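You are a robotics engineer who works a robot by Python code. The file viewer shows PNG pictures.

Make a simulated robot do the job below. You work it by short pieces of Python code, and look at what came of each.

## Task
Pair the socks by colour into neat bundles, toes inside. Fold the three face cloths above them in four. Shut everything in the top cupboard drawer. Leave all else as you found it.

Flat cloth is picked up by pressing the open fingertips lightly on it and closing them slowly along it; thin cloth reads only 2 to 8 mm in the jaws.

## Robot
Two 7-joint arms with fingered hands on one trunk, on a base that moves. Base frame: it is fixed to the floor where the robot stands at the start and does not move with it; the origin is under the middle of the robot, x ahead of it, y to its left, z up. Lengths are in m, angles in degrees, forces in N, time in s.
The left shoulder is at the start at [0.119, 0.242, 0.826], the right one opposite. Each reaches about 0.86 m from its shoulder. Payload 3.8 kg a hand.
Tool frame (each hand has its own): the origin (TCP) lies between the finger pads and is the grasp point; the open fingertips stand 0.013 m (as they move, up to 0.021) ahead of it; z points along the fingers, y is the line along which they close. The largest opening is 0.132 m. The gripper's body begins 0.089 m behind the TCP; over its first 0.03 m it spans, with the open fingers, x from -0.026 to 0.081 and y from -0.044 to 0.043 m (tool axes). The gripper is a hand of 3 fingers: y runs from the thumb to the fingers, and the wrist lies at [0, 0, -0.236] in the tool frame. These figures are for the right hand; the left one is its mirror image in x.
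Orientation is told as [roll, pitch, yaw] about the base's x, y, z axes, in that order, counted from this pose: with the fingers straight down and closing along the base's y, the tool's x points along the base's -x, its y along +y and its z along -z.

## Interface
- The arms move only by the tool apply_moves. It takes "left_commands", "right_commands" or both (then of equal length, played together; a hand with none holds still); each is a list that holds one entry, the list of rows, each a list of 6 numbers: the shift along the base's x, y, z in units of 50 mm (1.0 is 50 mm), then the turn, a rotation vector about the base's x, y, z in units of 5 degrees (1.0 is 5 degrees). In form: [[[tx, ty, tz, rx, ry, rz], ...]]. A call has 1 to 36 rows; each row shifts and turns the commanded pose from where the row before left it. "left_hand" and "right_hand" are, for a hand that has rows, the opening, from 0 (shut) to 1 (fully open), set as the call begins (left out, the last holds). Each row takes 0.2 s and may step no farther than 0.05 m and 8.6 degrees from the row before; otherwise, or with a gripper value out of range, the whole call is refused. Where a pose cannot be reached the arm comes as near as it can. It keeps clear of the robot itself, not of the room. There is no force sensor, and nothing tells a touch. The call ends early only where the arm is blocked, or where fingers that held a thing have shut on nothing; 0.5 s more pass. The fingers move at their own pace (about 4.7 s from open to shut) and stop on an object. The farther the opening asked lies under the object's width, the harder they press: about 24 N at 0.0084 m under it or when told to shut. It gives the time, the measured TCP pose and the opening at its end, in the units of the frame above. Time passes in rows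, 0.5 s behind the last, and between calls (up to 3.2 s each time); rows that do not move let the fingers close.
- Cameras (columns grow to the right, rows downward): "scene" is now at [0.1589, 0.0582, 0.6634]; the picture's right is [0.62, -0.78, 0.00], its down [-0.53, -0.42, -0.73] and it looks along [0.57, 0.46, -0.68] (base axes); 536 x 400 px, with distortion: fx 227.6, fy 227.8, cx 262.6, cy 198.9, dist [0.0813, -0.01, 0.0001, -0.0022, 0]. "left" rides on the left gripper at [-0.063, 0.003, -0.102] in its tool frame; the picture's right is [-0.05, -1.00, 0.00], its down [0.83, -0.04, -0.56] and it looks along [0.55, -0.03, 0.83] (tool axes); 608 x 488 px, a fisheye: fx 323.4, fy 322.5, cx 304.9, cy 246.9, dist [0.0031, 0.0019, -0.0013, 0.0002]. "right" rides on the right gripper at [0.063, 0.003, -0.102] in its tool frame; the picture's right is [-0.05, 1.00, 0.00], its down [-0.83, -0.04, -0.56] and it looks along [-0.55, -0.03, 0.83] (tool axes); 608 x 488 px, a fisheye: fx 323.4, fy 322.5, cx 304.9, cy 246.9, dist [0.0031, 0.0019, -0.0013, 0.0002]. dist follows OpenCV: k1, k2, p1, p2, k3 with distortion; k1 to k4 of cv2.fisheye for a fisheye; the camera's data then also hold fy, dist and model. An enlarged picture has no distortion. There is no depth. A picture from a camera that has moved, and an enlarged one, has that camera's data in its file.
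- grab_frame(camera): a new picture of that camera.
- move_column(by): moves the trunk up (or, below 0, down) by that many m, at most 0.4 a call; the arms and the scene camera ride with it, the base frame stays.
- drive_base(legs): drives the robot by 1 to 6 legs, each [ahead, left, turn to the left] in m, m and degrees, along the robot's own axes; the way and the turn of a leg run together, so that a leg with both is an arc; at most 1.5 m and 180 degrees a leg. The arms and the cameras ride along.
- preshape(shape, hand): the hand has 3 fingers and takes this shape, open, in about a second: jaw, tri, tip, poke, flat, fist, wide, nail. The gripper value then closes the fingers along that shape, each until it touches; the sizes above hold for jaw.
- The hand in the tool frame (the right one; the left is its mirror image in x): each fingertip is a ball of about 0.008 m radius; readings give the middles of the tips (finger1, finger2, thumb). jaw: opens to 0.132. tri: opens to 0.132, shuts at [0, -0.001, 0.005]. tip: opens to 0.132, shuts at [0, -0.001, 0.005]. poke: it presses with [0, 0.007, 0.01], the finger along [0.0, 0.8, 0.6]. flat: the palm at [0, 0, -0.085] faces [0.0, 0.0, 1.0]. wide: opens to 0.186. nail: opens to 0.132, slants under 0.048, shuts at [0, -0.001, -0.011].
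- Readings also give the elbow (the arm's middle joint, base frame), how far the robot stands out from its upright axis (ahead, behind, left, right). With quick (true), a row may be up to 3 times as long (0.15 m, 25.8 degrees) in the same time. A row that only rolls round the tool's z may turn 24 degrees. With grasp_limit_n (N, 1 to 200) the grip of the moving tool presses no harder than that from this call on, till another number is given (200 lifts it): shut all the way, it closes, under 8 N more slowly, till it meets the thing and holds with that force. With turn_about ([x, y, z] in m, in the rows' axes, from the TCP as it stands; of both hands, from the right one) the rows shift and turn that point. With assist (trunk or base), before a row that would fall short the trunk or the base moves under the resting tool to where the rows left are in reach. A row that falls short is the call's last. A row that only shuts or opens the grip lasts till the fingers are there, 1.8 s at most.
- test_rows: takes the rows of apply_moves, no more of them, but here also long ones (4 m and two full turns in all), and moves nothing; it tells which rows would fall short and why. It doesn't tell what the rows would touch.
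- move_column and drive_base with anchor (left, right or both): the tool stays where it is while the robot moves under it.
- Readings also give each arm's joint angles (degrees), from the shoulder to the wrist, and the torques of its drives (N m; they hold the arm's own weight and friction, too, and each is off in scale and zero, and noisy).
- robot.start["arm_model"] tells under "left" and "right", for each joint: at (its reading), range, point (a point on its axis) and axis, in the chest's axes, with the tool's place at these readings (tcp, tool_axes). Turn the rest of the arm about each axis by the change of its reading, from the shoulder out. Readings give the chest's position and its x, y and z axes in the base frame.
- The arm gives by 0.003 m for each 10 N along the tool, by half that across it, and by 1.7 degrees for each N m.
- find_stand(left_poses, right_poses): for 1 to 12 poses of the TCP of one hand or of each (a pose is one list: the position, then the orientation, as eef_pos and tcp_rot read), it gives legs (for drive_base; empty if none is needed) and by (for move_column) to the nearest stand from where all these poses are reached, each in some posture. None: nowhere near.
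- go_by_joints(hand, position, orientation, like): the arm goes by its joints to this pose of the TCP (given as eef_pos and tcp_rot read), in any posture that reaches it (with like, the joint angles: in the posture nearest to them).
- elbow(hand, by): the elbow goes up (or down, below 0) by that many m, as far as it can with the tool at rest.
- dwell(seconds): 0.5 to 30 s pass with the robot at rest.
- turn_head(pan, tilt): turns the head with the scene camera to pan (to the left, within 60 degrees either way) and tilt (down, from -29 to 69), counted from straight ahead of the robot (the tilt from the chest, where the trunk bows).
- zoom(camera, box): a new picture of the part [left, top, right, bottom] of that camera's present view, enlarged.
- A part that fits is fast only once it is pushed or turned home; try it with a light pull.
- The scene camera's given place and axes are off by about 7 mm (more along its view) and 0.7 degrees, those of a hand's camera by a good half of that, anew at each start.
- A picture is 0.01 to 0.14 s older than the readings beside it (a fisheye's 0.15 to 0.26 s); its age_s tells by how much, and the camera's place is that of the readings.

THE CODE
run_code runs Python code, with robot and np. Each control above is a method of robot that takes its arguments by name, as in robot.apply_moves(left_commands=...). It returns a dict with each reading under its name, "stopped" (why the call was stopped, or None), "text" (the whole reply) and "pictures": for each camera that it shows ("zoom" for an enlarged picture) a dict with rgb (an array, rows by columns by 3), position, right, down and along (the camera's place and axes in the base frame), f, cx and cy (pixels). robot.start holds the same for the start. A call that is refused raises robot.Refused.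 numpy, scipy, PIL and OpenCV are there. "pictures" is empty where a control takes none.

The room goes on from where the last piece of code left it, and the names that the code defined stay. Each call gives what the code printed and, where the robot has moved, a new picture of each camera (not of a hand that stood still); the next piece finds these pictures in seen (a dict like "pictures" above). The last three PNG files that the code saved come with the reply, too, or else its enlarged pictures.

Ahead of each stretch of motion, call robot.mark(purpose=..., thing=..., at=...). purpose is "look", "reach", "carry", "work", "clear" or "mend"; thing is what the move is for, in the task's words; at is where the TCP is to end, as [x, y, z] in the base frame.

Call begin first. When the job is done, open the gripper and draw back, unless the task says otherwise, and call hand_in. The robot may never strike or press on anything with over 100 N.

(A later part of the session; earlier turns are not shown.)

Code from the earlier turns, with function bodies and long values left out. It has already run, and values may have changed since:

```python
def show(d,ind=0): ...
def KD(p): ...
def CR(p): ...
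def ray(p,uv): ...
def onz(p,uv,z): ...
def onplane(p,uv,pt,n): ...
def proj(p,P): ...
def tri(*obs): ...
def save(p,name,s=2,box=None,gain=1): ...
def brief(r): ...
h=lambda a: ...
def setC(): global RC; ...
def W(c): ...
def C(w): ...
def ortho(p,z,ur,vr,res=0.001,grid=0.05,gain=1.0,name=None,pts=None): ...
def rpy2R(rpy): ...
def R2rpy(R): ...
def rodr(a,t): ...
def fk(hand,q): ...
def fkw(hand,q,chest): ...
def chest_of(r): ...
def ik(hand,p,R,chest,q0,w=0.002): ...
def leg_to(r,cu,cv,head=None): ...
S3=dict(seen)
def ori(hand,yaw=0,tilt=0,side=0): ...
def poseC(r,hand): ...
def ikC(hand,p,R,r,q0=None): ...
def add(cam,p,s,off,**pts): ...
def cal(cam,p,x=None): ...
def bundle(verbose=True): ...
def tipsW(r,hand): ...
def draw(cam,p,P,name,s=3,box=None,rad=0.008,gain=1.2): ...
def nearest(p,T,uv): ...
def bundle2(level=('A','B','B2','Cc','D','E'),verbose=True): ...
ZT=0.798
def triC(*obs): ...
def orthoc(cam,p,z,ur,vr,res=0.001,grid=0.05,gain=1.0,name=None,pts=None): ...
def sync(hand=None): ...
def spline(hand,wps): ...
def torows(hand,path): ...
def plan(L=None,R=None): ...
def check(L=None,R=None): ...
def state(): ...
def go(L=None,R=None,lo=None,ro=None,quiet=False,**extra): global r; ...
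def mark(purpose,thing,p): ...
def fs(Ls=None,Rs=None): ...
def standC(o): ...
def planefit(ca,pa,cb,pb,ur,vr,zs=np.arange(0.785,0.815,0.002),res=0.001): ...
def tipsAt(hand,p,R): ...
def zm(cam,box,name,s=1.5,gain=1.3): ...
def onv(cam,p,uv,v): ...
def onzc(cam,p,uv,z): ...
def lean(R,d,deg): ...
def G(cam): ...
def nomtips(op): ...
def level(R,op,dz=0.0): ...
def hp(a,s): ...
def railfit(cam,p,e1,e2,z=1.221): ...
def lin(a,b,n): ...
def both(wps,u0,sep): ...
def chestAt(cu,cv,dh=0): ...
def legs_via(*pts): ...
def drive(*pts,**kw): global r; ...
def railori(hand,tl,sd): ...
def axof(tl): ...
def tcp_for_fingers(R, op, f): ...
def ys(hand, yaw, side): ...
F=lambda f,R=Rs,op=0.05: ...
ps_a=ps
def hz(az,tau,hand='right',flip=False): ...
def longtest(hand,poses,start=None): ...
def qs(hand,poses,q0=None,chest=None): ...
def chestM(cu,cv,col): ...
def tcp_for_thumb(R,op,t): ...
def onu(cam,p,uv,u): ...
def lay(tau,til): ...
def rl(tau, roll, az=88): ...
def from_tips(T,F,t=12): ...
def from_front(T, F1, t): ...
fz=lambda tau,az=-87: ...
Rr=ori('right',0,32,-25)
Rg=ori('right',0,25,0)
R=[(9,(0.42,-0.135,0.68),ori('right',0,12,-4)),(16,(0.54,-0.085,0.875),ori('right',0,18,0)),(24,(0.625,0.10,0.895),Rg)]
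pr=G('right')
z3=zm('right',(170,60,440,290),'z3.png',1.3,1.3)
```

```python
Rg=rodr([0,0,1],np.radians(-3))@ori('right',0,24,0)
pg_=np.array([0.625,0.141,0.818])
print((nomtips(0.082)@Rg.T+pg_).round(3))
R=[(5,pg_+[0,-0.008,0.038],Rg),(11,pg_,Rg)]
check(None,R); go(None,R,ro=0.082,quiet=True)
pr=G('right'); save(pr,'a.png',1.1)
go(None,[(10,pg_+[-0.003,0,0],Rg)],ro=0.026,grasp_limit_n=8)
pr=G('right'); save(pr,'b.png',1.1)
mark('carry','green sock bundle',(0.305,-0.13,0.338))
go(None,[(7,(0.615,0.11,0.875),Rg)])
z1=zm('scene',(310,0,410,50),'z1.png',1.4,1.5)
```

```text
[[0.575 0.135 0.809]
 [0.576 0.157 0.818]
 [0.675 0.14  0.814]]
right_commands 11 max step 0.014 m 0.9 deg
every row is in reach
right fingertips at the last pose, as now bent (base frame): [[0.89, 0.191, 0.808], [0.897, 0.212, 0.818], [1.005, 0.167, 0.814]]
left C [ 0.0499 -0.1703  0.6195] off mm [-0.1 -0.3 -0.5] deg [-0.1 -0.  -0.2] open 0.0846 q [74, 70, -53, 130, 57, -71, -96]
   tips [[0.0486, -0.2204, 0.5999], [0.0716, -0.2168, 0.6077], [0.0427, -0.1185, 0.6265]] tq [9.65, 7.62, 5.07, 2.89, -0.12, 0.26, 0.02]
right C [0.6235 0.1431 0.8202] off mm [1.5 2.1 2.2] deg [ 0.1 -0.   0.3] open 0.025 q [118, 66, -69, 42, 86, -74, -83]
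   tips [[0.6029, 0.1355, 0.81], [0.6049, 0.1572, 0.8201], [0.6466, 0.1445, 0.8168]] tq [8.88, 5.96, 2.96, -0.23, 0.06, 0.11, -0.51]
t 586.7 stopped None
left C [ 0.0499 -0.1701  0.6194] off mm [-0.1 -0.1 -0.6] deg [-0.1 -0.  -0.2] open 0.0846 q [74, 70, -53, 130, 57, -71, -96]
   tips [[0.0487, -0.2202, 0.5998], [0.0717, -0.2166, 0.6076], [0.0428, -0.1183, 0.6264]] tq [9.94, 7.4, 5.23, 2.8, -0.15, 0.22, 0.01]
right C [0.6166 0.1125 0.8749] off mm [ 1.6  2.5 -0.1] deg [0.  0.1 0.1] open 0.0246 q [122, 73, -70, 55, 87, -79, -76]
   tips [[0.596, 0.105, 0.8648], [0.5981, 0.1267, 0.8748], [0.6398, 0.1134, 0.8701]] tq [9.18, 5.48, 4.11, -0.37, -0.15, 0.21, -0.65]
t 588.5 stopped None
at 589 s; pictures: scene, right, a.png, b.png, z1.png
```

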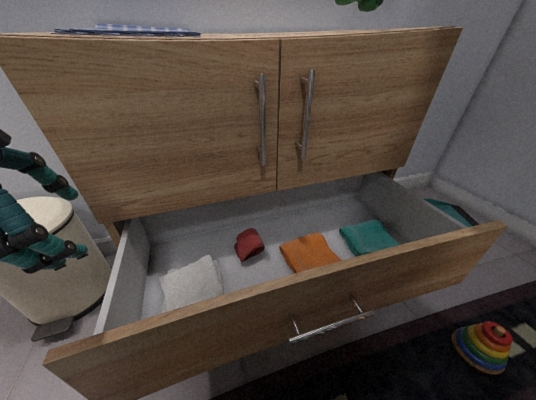

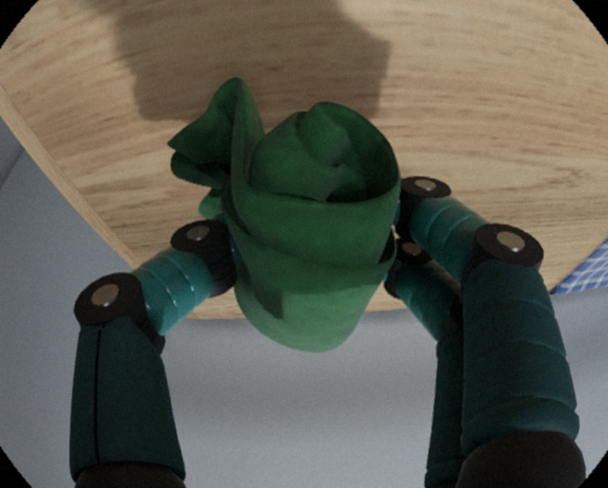

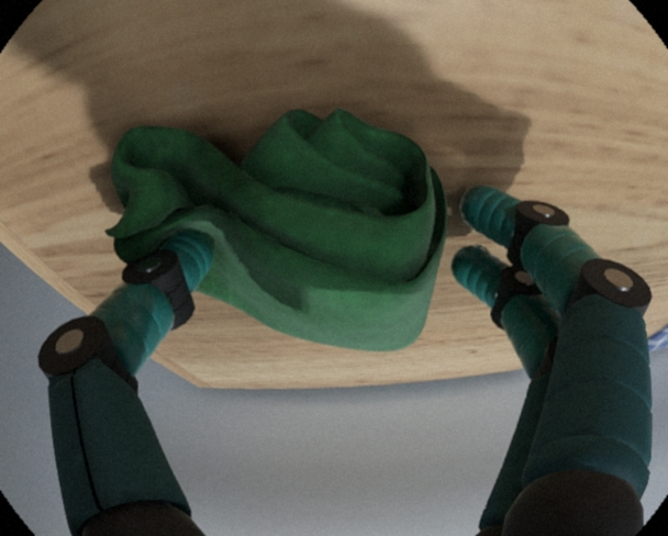

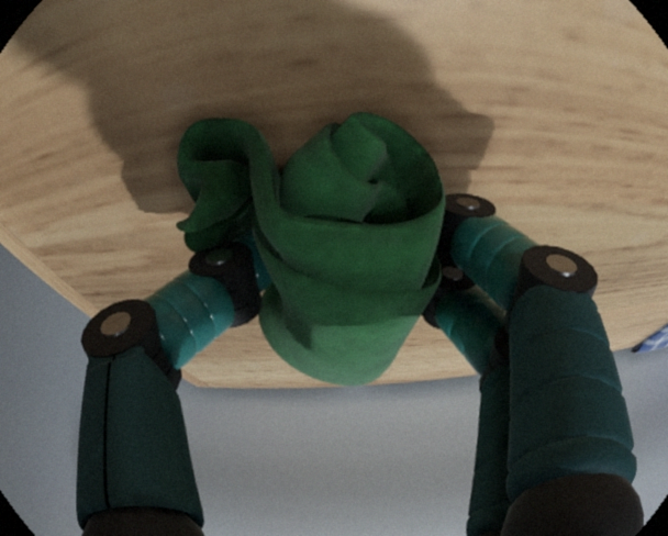

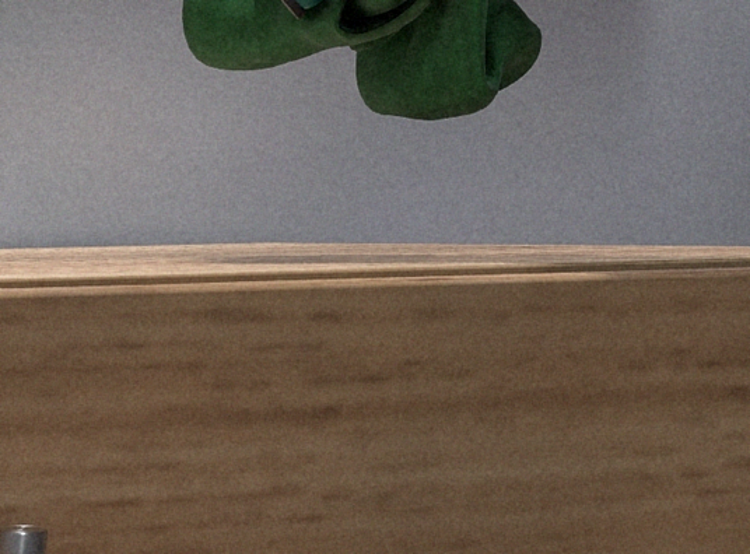

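```python
R=[(6,(0.565,-0.02,0.90),ori('right',-2,20,-4)),(12,(0.48,-0.13,0.86),ori('right',0,14,-10)),(20,(0.35,-0.135,0.63),ori('right',0,8,-20)),(29,(0.285,-0.129,0.385),ori('right',0,6,-32))]
qs('right',[(p,Rx) for _,p,Rx in R]+[((0.305,-0.129,0.338),ori('right',0,6,-30))]); check(None,R); go(None,R)
z1=zm('scene',(200,215,310,300),'z1.png',1.6,1.7)
z2=zm('left',(170,140,350,290),'z2.png',1.3,1.8)
```

```text
[ 0.565 -0.02   0.9  ] wrist [ 0.58 -0.1   1.12] q [122, 93, -67, 93, 97, -84, -57] err 0.000 0.0
[ 0.48 -0.13  0.86] wrist [ 0.52 -0.19  1.09] q [119, 101, -68, 120, 105, -79, -41] err 0.000 0.0
[ 0.35  -0.135  0.63 ] wrist [ 0.43 -0.17  0.85] q [96, 77, -77, 118, 80, -52, -24] err 0.000 0.0
[ 0.285 -0.129  0.385] wrist [ 0.41 -0.15  0.58] q [74, 47, -77, 76, 88, -28, -57] err 0.000 0.0
[ 0.305 -0.129  0.338] wrist [ 0.42 -0.15  0.54] q [70, 42, -75, 65, 93, -29, -69] err 0.000 0.0
right_commands 29 max step 0.039 m 1.8 deg
every row is in reach
right fingertips at the last pose, as now bent (base frame): [[0.53, -0.004, 0.389], [0.538, 0.018, 0.391], [0.57, -0.001, 0.368]]
left C [ 0.05   -0.17    0.6195] off mm [-0.   0.  -0.5] deg [-0.1 -0.  -0.2] open 0.0846 q [74, 70, -53, 130, 57, -71, -96]
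   tips [[0.0487, -0.2201, 0.5999], [0.0717, -0.2165, 0.6077], [0.0429, -0.1182, 0.6265]] tq [9.81, 7.69, 4.98, 2.67, -0.13, 0.28, 0.01]
right C [ 0.2859 -0.1267  0.385 ] off mm [0.9 2.3 0. ] deg [ 0.2 -0.1  0.1] open 0.0246 q [77, 48, -83, 76, 92, -25, -58]
   tips [[0.2654, -0.1386, 0.3895], [0.267, -0.1149, 0.3917], [0.3035, -0.126, 0.3701]] tq [7.48, 7.62, 3.17, 1.74, 0.08, 0.28, -0.48]
t 594.8 stopped None
at 595 s; pictures: scene, right, z1.png, z2.png
```

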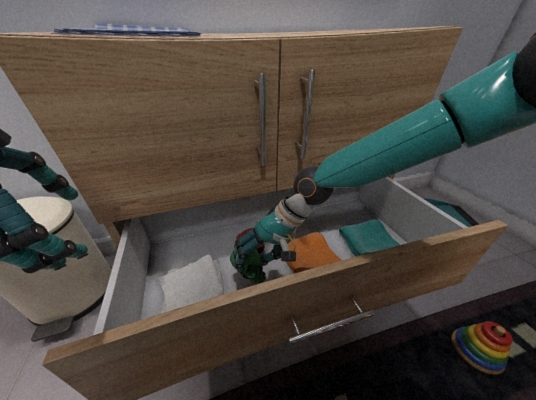

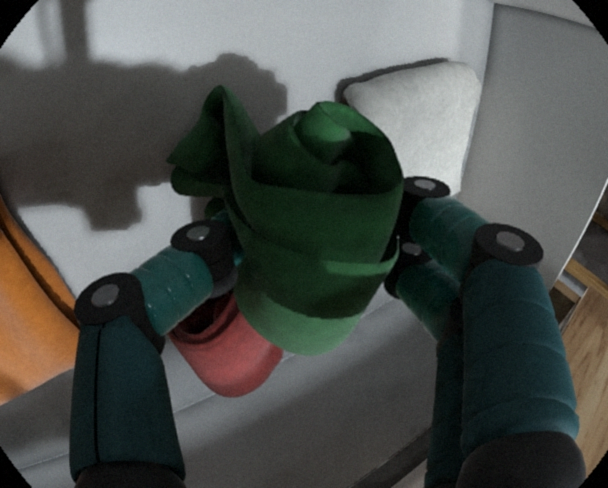

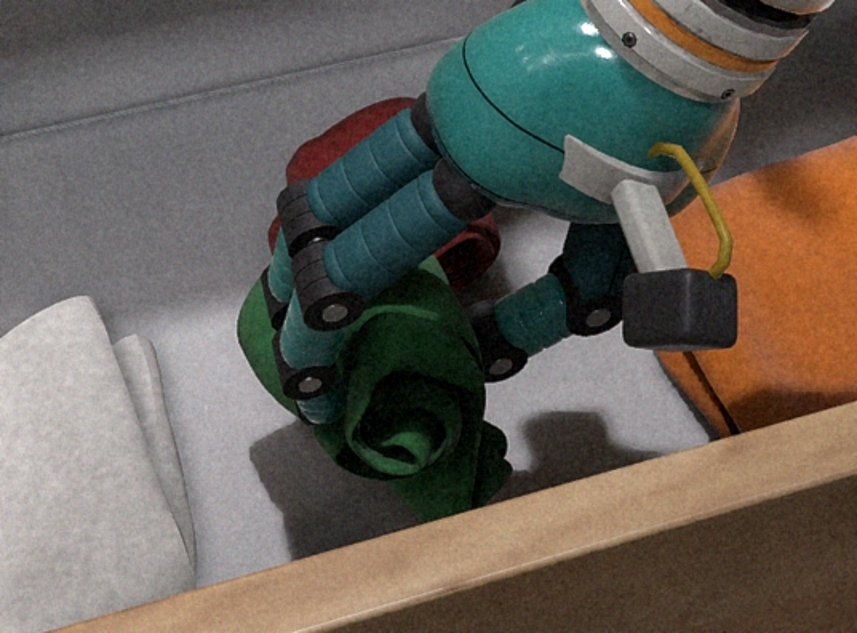

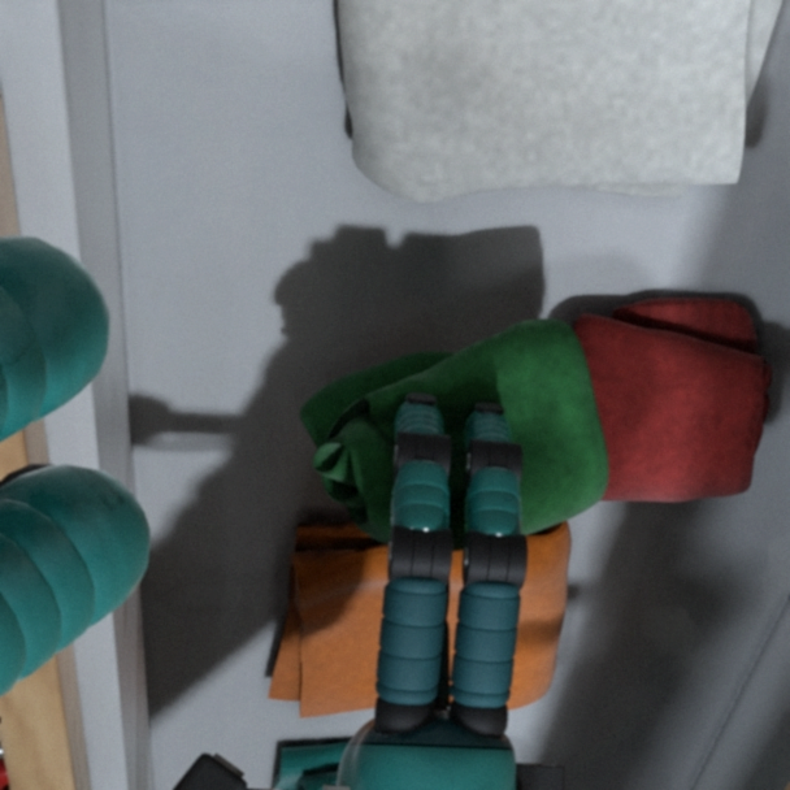

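```python
Rg=ori('right',0,6,-30)
go(None,[(3,(0.287,-0.133,0.366),ori('right',0,6,-32)),(9,(0.306,-0.134,0.339),Rg)],quiet=True)
pr=G('right'); save(pr,'a.png',1.1,gain=1.7)
mark('clear','green sock bundle',(0.31,-0.13,0.47))
go(None,[(5,(0.305,-0.134,0.341),Rg),(11,(0.302,-0.134,0.346),ori('right',0,6,-17))],ro=0.08,quiet=True)
go(None,[(8,(0.31,-0.13,0.46),ori('right',0,5,-8))])
z3=zm('right',(170,60,440,290),'z3.png',1.3,1.8)
z2=zm('left',(170,140,350,290),'z2.png',1.3,1.8)
```

```text
left C [ 0.0499 -0.1701  0.6193] off mm [-0.1 -0.1 -0.7] deg [-0.1 -0.  -0.2] open 0.0846 q [73, 70, -53, 130, 57, -71, -96]
   tips [[0.0487, -0.2202, 0.5997], [0.0717, -0.2166, 0.6075], [0.0428, -0.1183, 0.6263]] tq [9.92, 7.48, 5.17, 2.69, -0.15, 0.23, 0.04]
right C [ 0.3115 -0.1275  0.4597] off mm [ 1.5  2.5 -0.3] deg [ 0.1 -0.1  0.1] open 0.08 q [95, 51, -93, 94, 65, -51, -16]
   tips [[0.2636, -0.1391, 0.4604], [0.2639, -0.1158, 0.4628], [0.3599, -0.1274, 0.4488]] tq [8.26, 7.25, 4.48, 1.17, 0.05, 0.05, -0.48]
t 602.9 stopped None
at 603 s; pictures: scene, right, a.png, z3.png, z2.png
```

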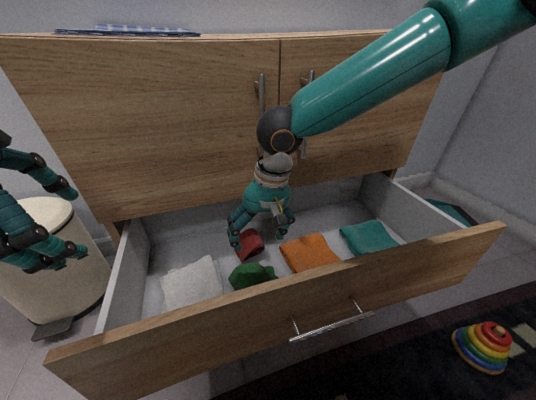

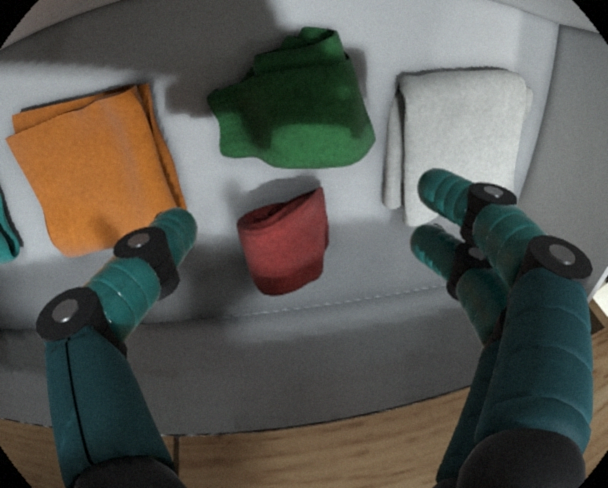

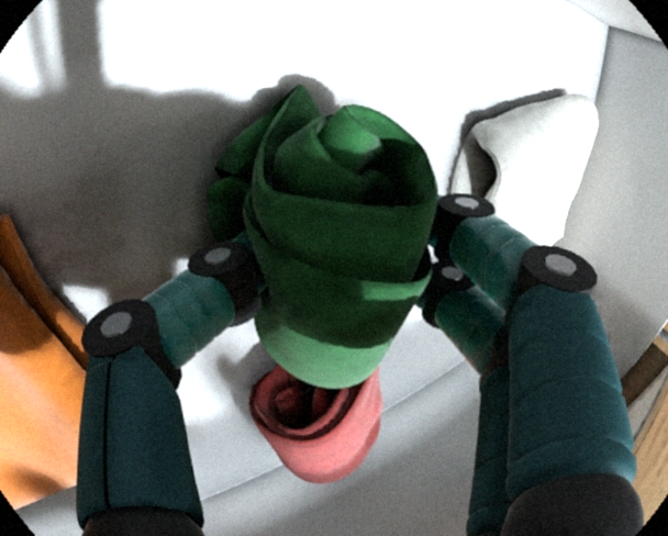

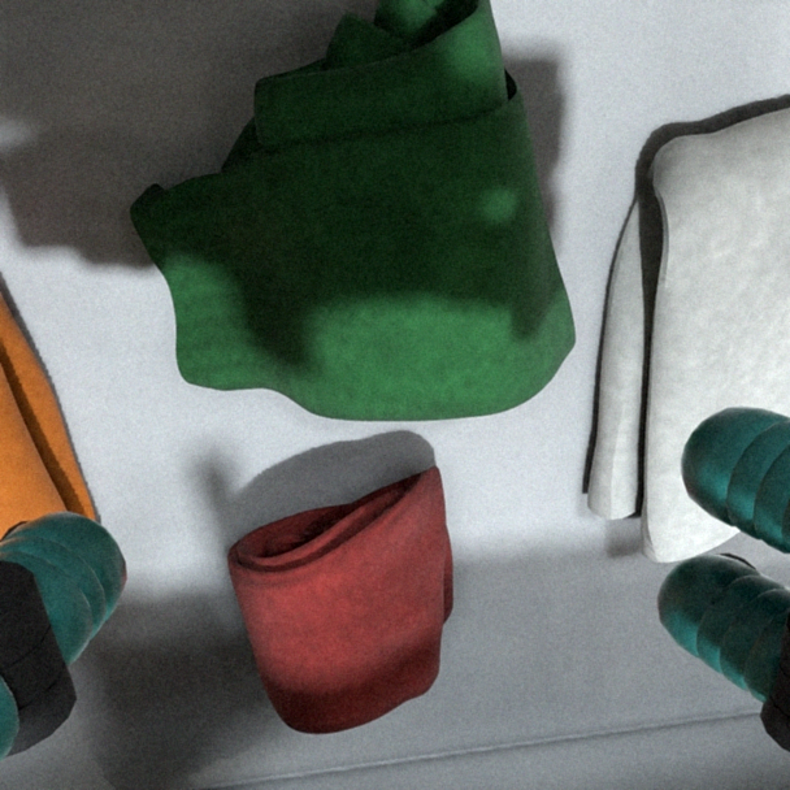

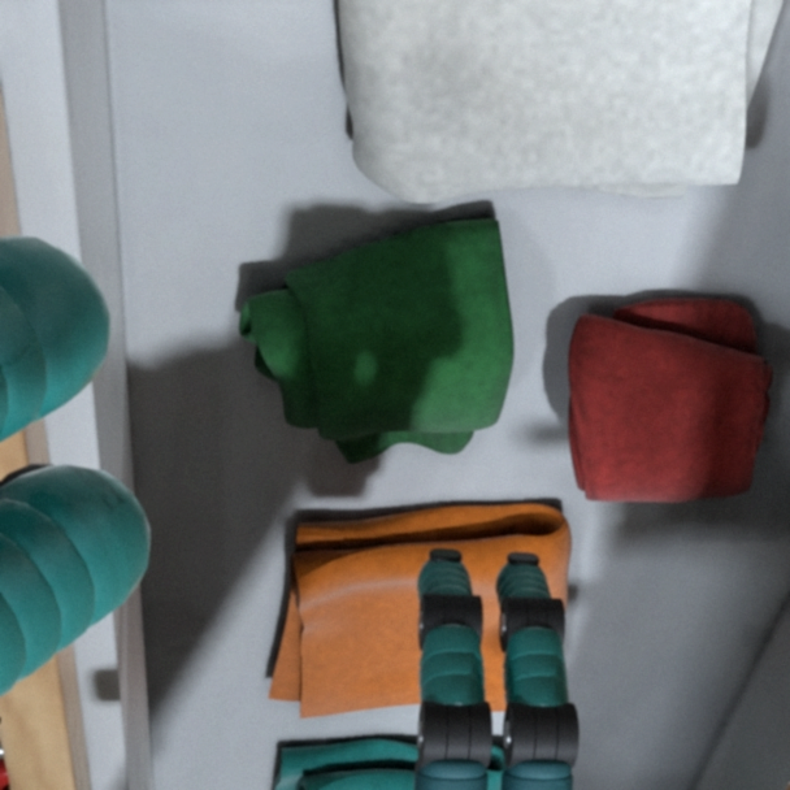

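```python
pr=G('right')
orthoc('right',pr,0.325,(0.04,0.56),(-0.24,0.08),0.0006,0.02,1.7,'or.png')
z3=zm('right',(195,10,385,180),'z3.png',1.3,2.6)
z1=zm('scene',(215,245,295,300),'z1.png',1.6,2.6)
```

```text
at 603 s; pictures: or.png, z3.png, z1.png
```

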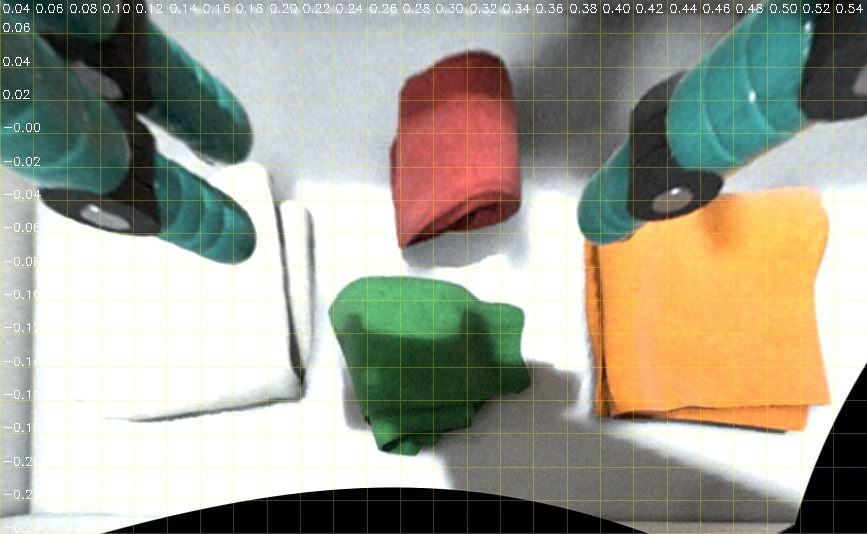

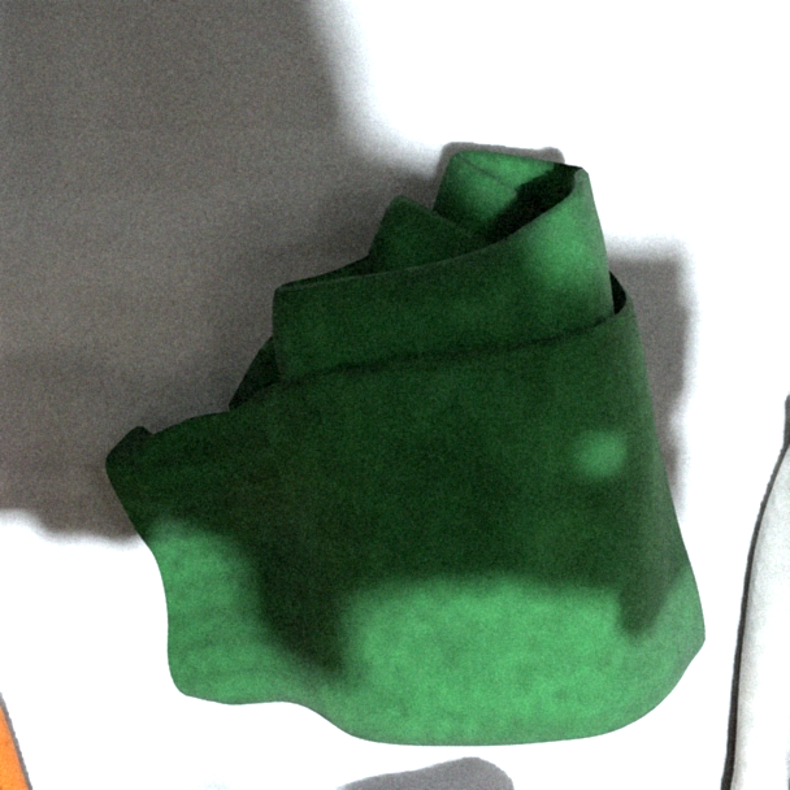

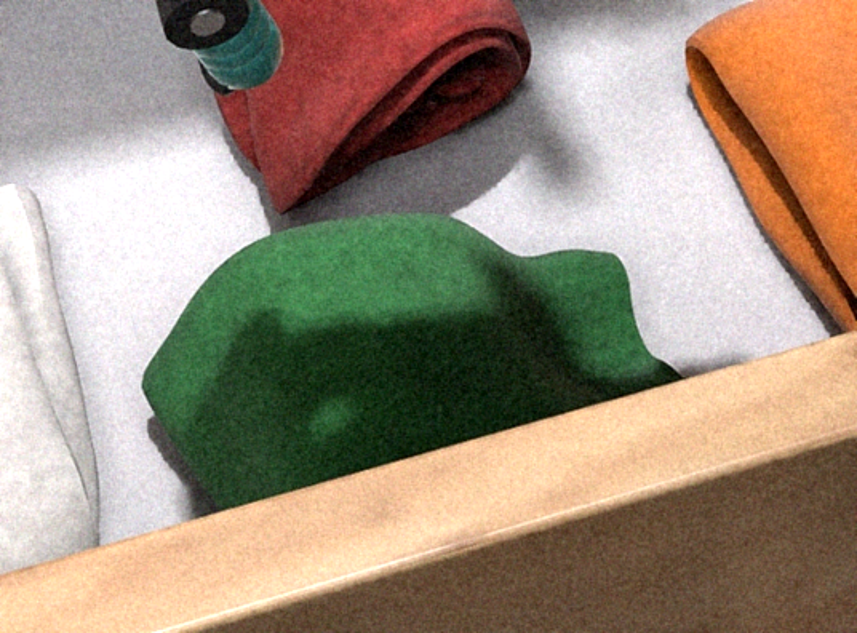

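```python
def walk(o,path,depth=0,out=None):
    if isinstance(o,dict):
        if 'rgb' in o and 'position' in o: out.append((path,o))
        elif depth<3:
            for k,v in o.items(): walk(v,path+'/'+str(k),depth+1,out)
    elif isinstance(o,(list,tuple)) and depth<2 and len(o)<50:
        for i,v in enumerate(o): walk(v,path+'/'+str(i),depth+1,out)
out=[]
for k,v in list(globals().items()):
    if not k.startswith('_') and k not in('out',): walk(v,k,0,out)
walk(robot.start,'start',0,out)
for p,o in out: print(p,C(o['position']).round(2),o['rgb'].shape)
```

```text
seen/scene [ 0.23 -0.45  0.8 ] (400, 536, 3)
seen/right [ 0.32 -0.2   0.55] (488, 608, 3)
seen/left [-0.03 -0.21  0.7 ] (488, 608, 3)
S0/scene [-0.11 -0.17  0.66] (400, 536, 3)
S0/right [ 0.19 -0.18  0.66] (488, 608, 3)
S0/left [0.16 0.16 1.09] (488, 608, 3)
S1/scene [-0.09 -0.16  1.04] (400, 536, 3)
S1/right [ 0.19 -0.18  1.  ] (488, 608, 3)
S1/left [0.06 0.14 1.52] (488, 608, 3)
z1 [ 0.23 -0.45  0.8 ] (396, 536, 3)
z2 [-0.03 -0.21  0.7 ] (608, 608, 3)
S2/scene [-0.08 -0.16  1.12] (400, 536, 3)
S2/right [ 0.19 -0.18  1.  ] (488, 608, 3)
S2/left [0.06 0.14 1.52] (488, 608, 3)
z3 [ 0.32 -0.2   0.55] (608, 608, 3)
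z4 [-0.14 -0.24  0.78] (608, 608, 3)
z5 [-0.22 -0.07  1.  ] (608, 608, 3)
S3/scene [ 0.45 -0.31  1.08] (400, 536, 3)
S3/right [ 0.48 -0.08  1.  ] (488, 608, 3)
S3/left [ 0.13 -0.13  1.52] (488, 608, 3)
pl [-0.03 -0.21  0.7 ] (488, 608, 3)
S4/scene [ 0.45 -0.31  1.08] (400, 536, 3)
S4/right [ 0.48 -0.08  1.  ] (488, 608, 3)
S4/left [ 0.27 -0.15  1.07] (488, 608, 3)
FT/0/1 [ 0.27 -0.15  1.07] (488, 608, 3)
FT/1/1 [ 0.27 -0.15  1.07] (488, 608, 3)
FT/2/1 [ 0.27 -0.15  1.07] (488, 608, 3)
FT/3/1 [ 0.48 -0.08  1.  ] (488, 608, 3)
FT/4/1 [ 0.48 -0.08  1.  ] (488, 608, 3)
FT/5/1 [ 0.48 -0.08  1.  ] (488, 608, 3)
FT/6/1 [ 0.45 -0.31  1.08] (400, 536, 3)
FT/6/4 [ 0.48 -0.08  1.  ] (488, 608, 3)
FT/7/1 [ 0.45 -0.31  1.08] (400, 536, 3)
FT/7/4 [ 0.48 -0.08  1.  ] (488, 608, 3)
FT/8/1 [ 0.45 -0.31  1.08] (400, 536, 3)
FT/8/4 [ 0.27 -0.15  1.07] (488, 608, 3)
FT/9/1 [ 0.45 -0.31  1.08] (400, 536, 3)
FT/9/4 [ 0.27 -0.15  1.07] (488, 608, 3)
FT/10/1 [ 0.45 -0.31  1.08] (400, 536, 3)
FT/10/4 [ 0.27 -0.15  1.07] (488, 608, 3)
f_/1 [ 0.45 -0.31  1.08] (400, 536, 3)
f_/4 [ 0.27 -0.15  1.07] (488, 608, 3)
zs [ 0.45 -0.31  1.08] (396, 536, 3)
S5/scene [ 0.46 -0.26  1.06] (400, 536, 3)
S5/right [ 0.49 -0.03  1.  ] (488, 608, 3)
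S5/left [ 0.29 -0.1   1.07] (488, 608, 3)
S6/scene [ 0.51 -0.3   1.02] (400, 536, 3)
S6/right [ 0.49 -0.03  1.  ] (488, 608, 3)
S6/left [ 0.29 -0.1   1.07] (488, 608, 3)
S7/scene [ 0.46 -0.09  1.06] (400, 536, 3)
S7/right [0.48 0.14 1.  ] (488, 608, 3)
S7/left [0.27 0.07 1.07] (488, 608, 3)
S8/scene [ 0.46 -0.09  1.06] (400, 536, 3)
S8/right [0.65 0.24 0.96] (488, 608, 3)
S8/left [0.46 0.24 0.92] (488, 608, 3)
S9/scene [ 0.3  -0.1   1.06] (400, 536, 3)
S9/right [0.69 0.05 1.04] (488, 608, 3)
S9/left [0.34 0.07 1.03] (488, 608, 3)
S10/scene [ 0.4  -0.09  1.12] (400, 536, 3)
zr [ 0.4  -0.09  1.12] (396, 536, 3)
zo [ 0.4  -0.09  1.12] (396, 536, 3)
S11/scene [ 0.4  -0.09  1.12] (400, 536, 3)
S11/right [0.55 0.29 1.36] (488, 608, 3)
S11/left [0.24 0.29 1.36] (488, 608, 3)
zR [0.27 0.28 1.36] (608, 608, 3)
zL [-0.05  0.28  1.36] (608, 608, 3)
zS [ 0.11 -0.1   1.12] (396, 536, 3)
ps [ 0.23 -0.45  0.8 ] (400, 536, 3)
pr [ 0.32 -0.2   0.55] (488, 608, 3)
s0/pictures/scene [-0.11 -0.17  0.66] (400, 536, 3)
s0/pictures/right [ 0.19 -0.18  0.66] (488, 608, 3)
s0/pictures/left [0.16 0.16 1.09] (488, 608, 3)
pr_a [ 0.4  -0.13  0.99] (488, 608, 3)
ps_a [ 0.13 -0.25  1.06] (400, 536, 3)
zb [ 0.21 -0.38  1.05] (396, 536, 3)
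start/pictures/scene [-0.11 -0.17  0.66] (400, 536, 3)
start/pictures/right [ 0.19 -0.18  0.66] (488, 608, 3)
start/pictures/left [0.16 0.16 1.09] (488, 608, 3)
at 603 s; pictures: none, as the robot has not moved
```

```python
orthoc('scene',S3['scene'],ZT+0.003,(-0.02,0.82),(-0.04,0.44),0.0009,0.05,1.3,'a.png')
orthoc('left',S3['left'],ZT+0.003,(-0.02,0.82),(-0.04,0.44),0.0009,0.05,1.5,'b.png')
orthoc('scene',ps_a,ZT+0.008,(-0.02,0.82),(-0.04,0.44),0.0009,0.05,1.3,'c.png')
```

```text
at 603 s; pictures: a.png, b.png, c.png
```

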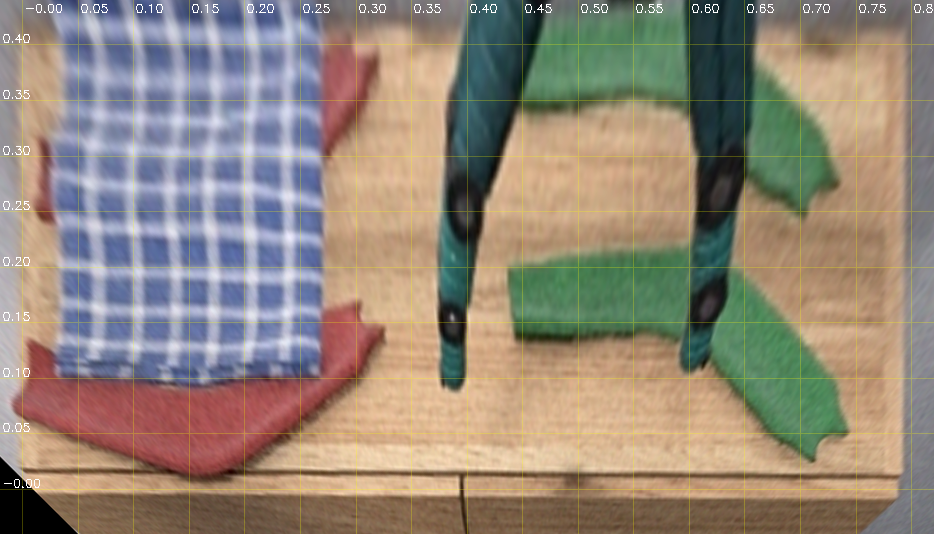

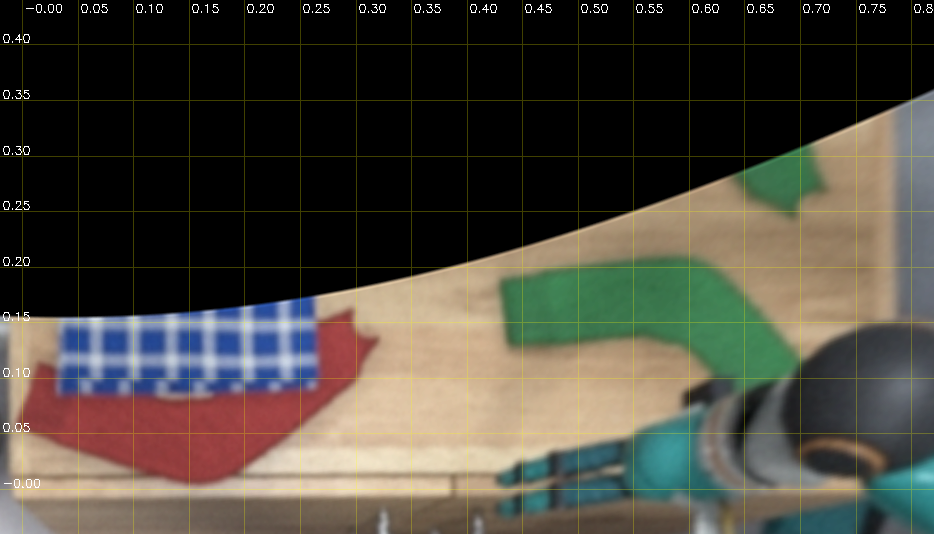

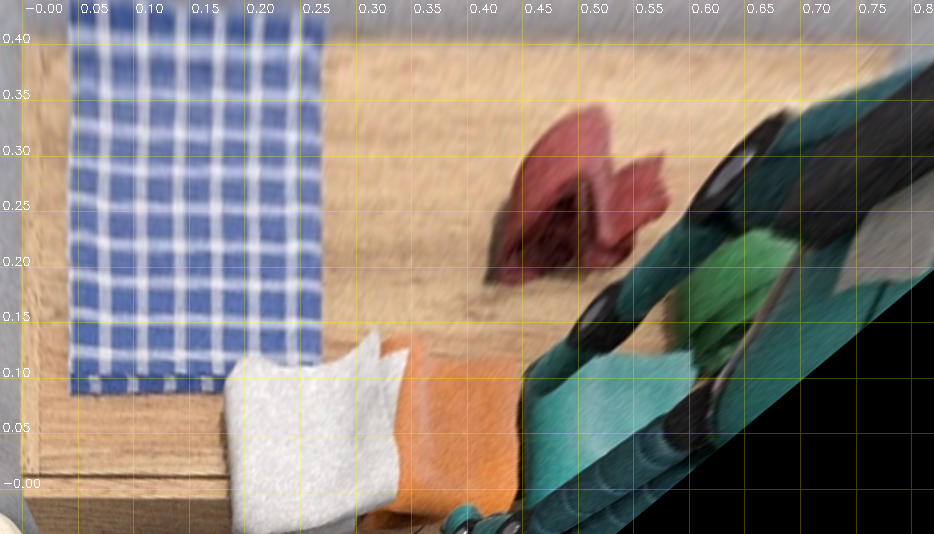

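```python
Rp=ori('right',0,58,-6)
mark('reach','top cupboard drawer',(0.397,-0.285,0.422))
R=[(5,(0.335,-0.17,0.535),ori('right',0,16,-12)),(12,(0.385,-0.285,0.53),ori('right',0,42,-14)),(16,(0.397,-0.303,0.47),ori('right',0,54,-9)),(20,(0.397,-0.290,0.422),Rp)]
longtest('right',[(p,Rx) for _,p,Rx in R]+[((0.397,-0.02,0.422),Rp)]); qs('right',[(p,Rx) for _,p,Rx in R]+[((0.397,-0.02,0.422),Rp)])
check(None,R); print((nomtips(0.0)@Rp.T).round(4))
```

```text
every row is in reach
right fingertips at the last pose, as now bent (base frame): [[0.639, 0.088, 0.413], [0.644, 0.101, 0.433], [0.736, 0.075, 0.415]]
[ 0.335 -0.17   0.535] wrist [ 0.38 -0.23  0.76] q [90, 66, -87, 122, 43, -55, 2] err 0.000 0.0
[ 0.385 -0.285  0.53 ] wrist [ 0.44 -0.44  0.7 ] q [57, 72, -92, 140, -27, -71, 26] err 0.000 0.0
[ 0.397 -0.303  0.47 ] wrist [ 0.43 -0.49  0.61] q [48, 61, -96, 123, -49, -79, 32] err 0.000 0.0
[ 0.397 -0.29   0.422] wrist [ 0.42 -0.49  0.55] q [47, 53, -95, 109, -52, -79, 36] err 0.000 0.0
[ 0.397 -0.02   0.422] wrist [ 0.42 -0.22  0.55] q [71, 48, -86, 81, -29, -48, 35] err 0.000 0.0
right_commands 20 max step 0.025 m 4.0 deg
every row is in reach
right fingertips at the last pose, as now bent (base frame): [[0.575, -0.174, 0.413], [0.579, -0.162, 0.433], [0.672, -0.187, 0.415]]
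[[-0.0093 -0.0025 -0.0121]
 [-0.0081  0.0102  0.0083]
 [ 0.0086  0.004  -0.003 ]]
at 603 s; pictures: scene
```

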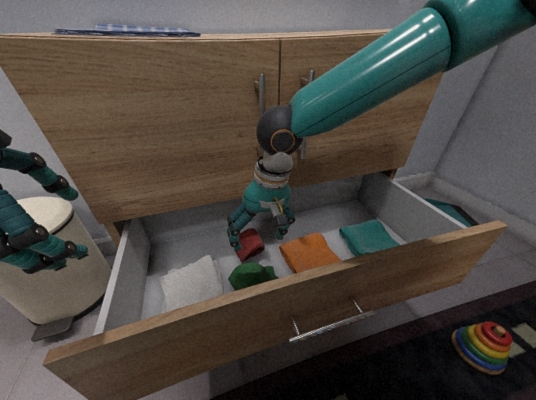

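```python
go(None,R,ro=0.0,grasp_limit_n=30,quiet=True)
mark('work','top cupboard drawer',(0.397,-0.019,0.422))
go(None,[(3,(0.397,-0.272,0.422),Rp),(9,(0.397,-0.20,0.422),Rp),(18,(0.397,-0.075,0.422),Rp),(23,(0.397,-0.032,0.422),Rp)])
pl=G('left'); save(pl,'a.png',1.4,gain=1.4)
```

```text
left C [ 0.0499 -0.1701  0.6194] off mm [-0.1 -0.1 -0.6] deg [-0.1 -0.  -0.2] open 0.0846 q [74, 70, -53, 130, 57, -71, -96]
   tips [[0.0487, -0.2202, 0.5998], [0.0717, -0.2166, 0.6076], [0.0428, -0.1183, 0.6264]] tq [9.96, 8.08, 5.07, 3.0, -0.16, 0.27, 0.0]
right C [ 0.3978 -0.0294  0.422 ] off mm [0.8 2.6 0. ] deg [ 0.1 -0.  -0. ] open 0.0 q [71, 49, -88, 83, -30, -50, 37]
   tips [[0.3933, -0.0312, 0.4094], [0.3954, -0.0188, 0.4304], [0.4025, -0.0266, 0.4198]] tq [6.37, 7.65, 3.08, 1.08, -0.57, -0.29, -0.58]
t 612.3 stopped None
at 612 s; pictures: scene, right, a.png
```

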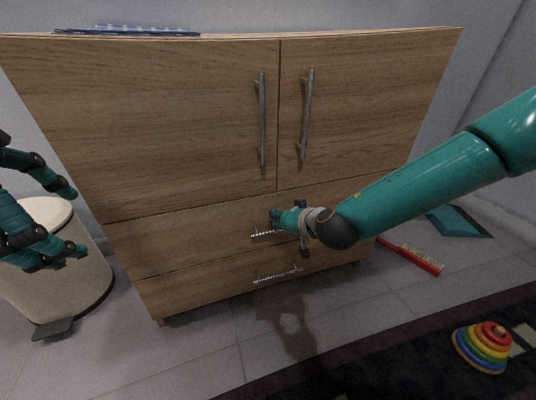

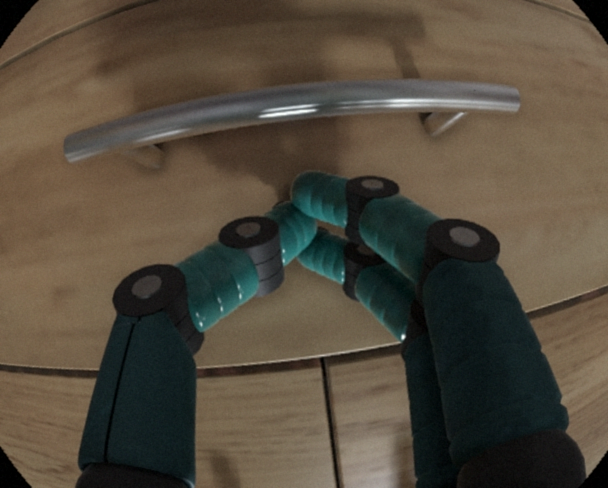

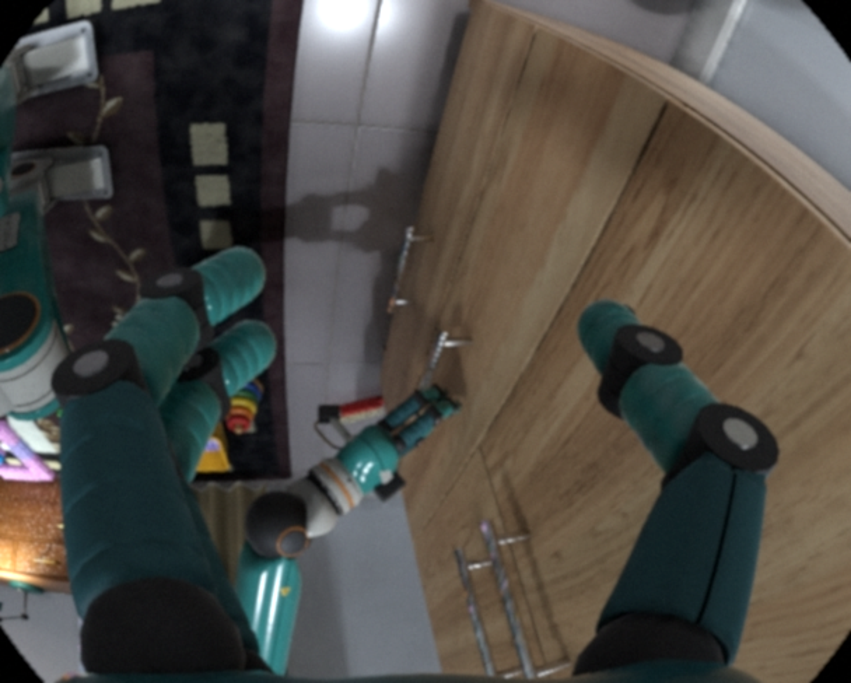

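```python
z2=zm('left',(420,20,540,130),'z2.png',1.3,1.4)
z1=zm('scene',(85,195,185,300),'z1.png',1.6,1.8)
pr=G('right')
print(onv('right',pr,(519,98),-0.042).round(4),onv('right',pr,(66,150),-0.042).round(4),onv('right',pr,(432,128),-0.003).round(4),onv('right',pr,(152,160),-0.003).round(4))
```

```text
[[ 0.3052 -0.042   0.3802]] [[ 0.4844 -0.042   0.3792]] [[ 0.3299 -0.003   0.3812]] [[ 0.4632 -0.003   0.3796]]
at 612 s; pictures: z2.png, z1.png
```

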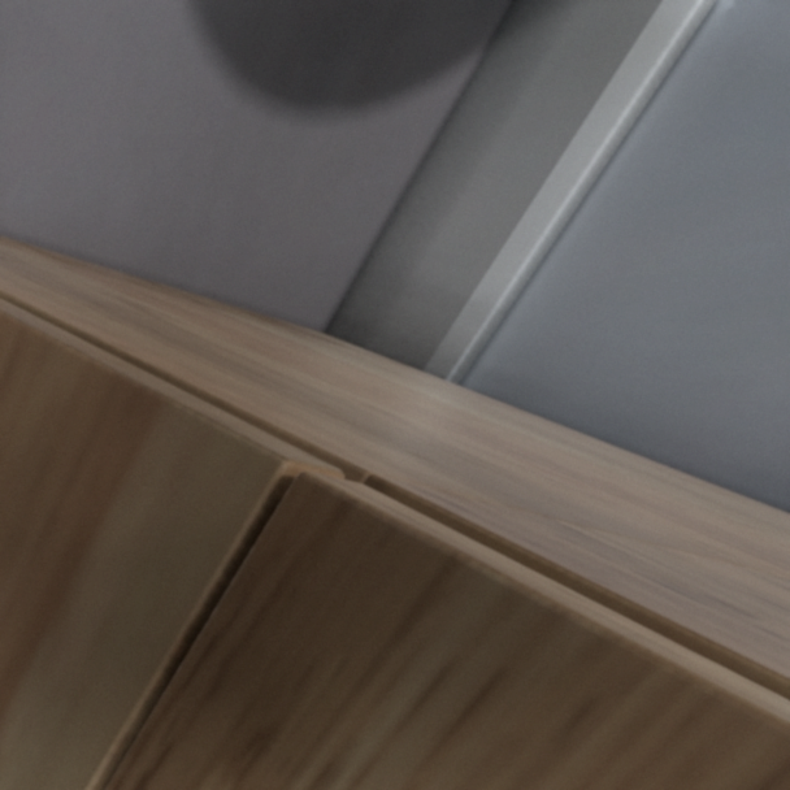

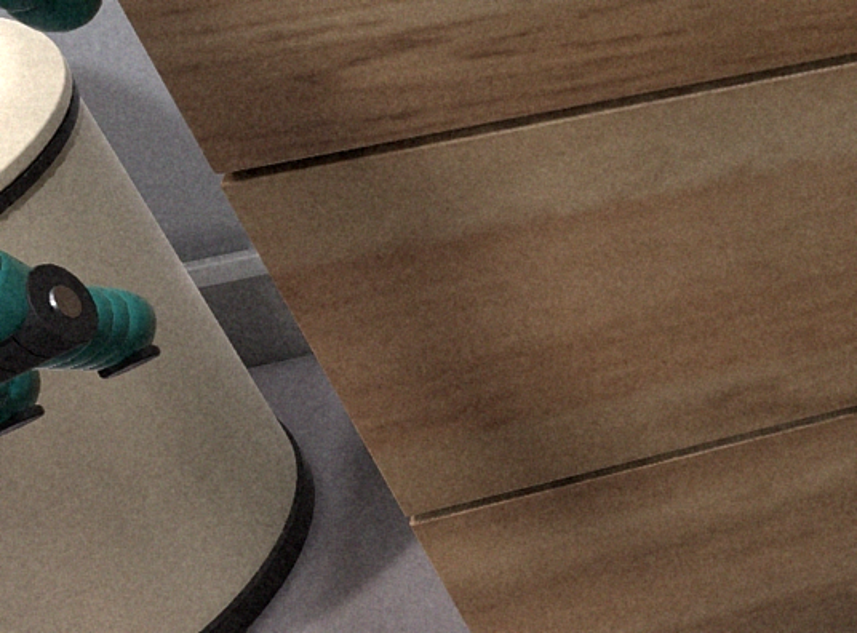

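```python
mark('clear','top cupboard drawer',(0.47,-0.20,0.54))
go(None,[(4,(0.402,-0.085,0.44),Rp),(13,(0.47,-0.20,0.54),ori('right',0,35,-14))],ro=0.07)
ps=G('scene'); save(ps,'s.png',2,gain=1.3)
```

```text
left C [ 0.0499 -0.1701  0.6193] off mm [-0.1 -0.1 -0.7] deg [-0.1 -0.  -0.2] open 0.0846 q [74, 70, -53, 130, 57, -71, -96]
   tips [[0.0487, -0.2202, 0.5997], [0.0717, -0.2166, 0.6075], [0.0428, -0.1183, 0.6263]] tq [9.92, 7.26, 5.14, 2.8, -0.14, 0.23, 0.01]
right C [ 0.4706 -0.1979  0.5398] off mm [ 0.6  2.1 -0.2] deg [0.1 0.1 0.3] open 0.069 q [73, 90, -92, 131, -7, -40, 25]
   tips [[0.4275, -0.2076, 0.5376], [0.4288, -0.1893, 0.552], [0.5128, -0.1926, 0.5263]] tq [3.26, 9.91, 2.77, 1.59, -0.5, -0.06, -0.55]
t 615.5 stopped None
at 615 s; pictures: scene, right, s.png
```

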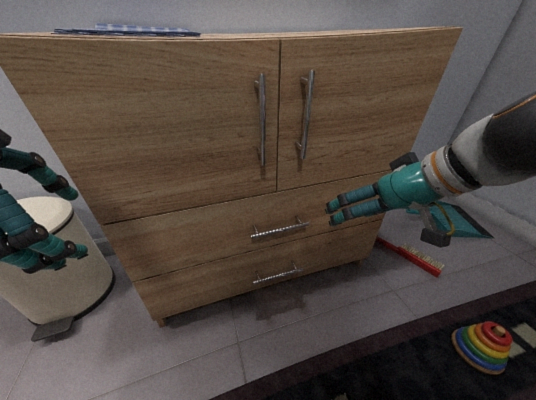

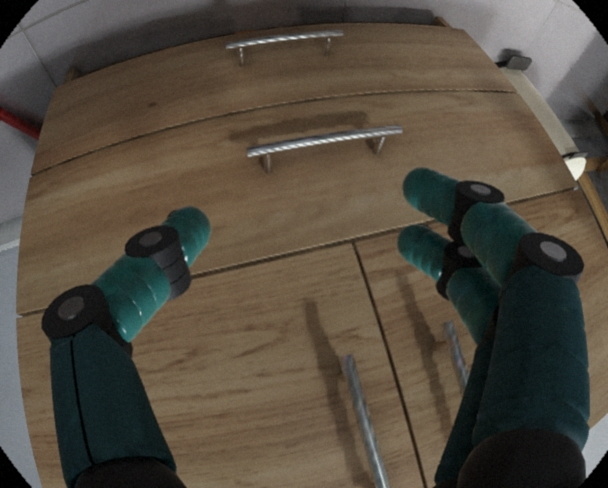

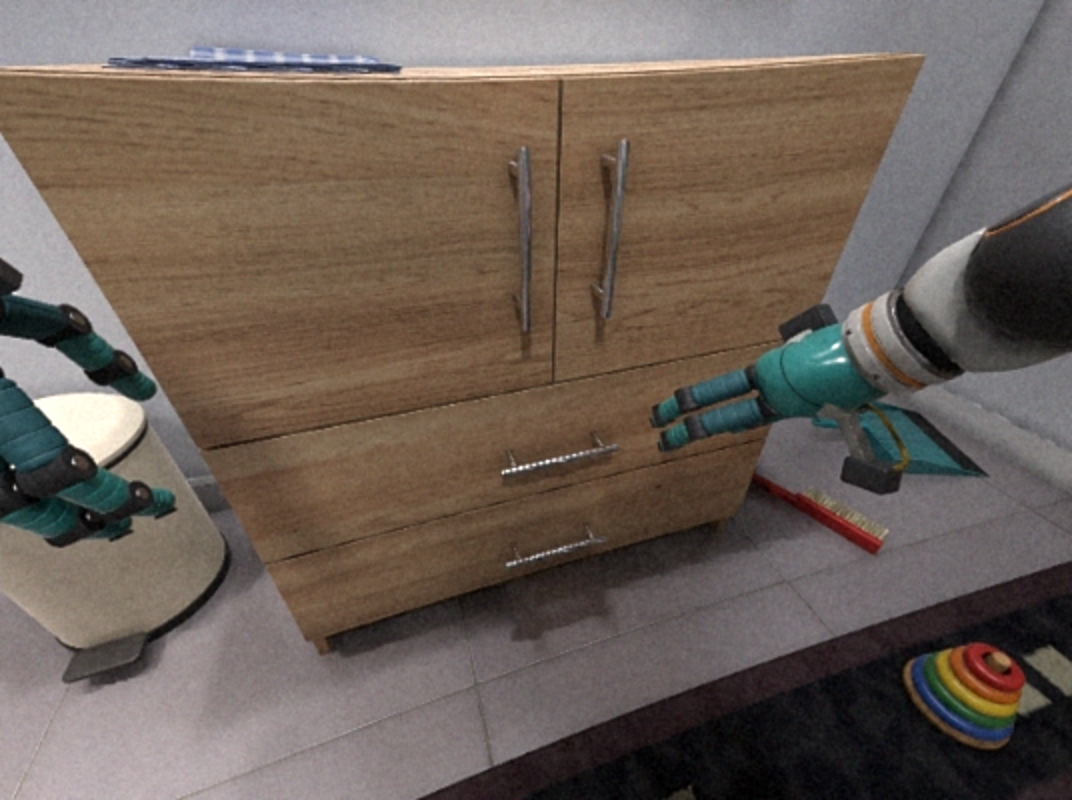

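Request:
hand_in()

```text
Handed in.
```

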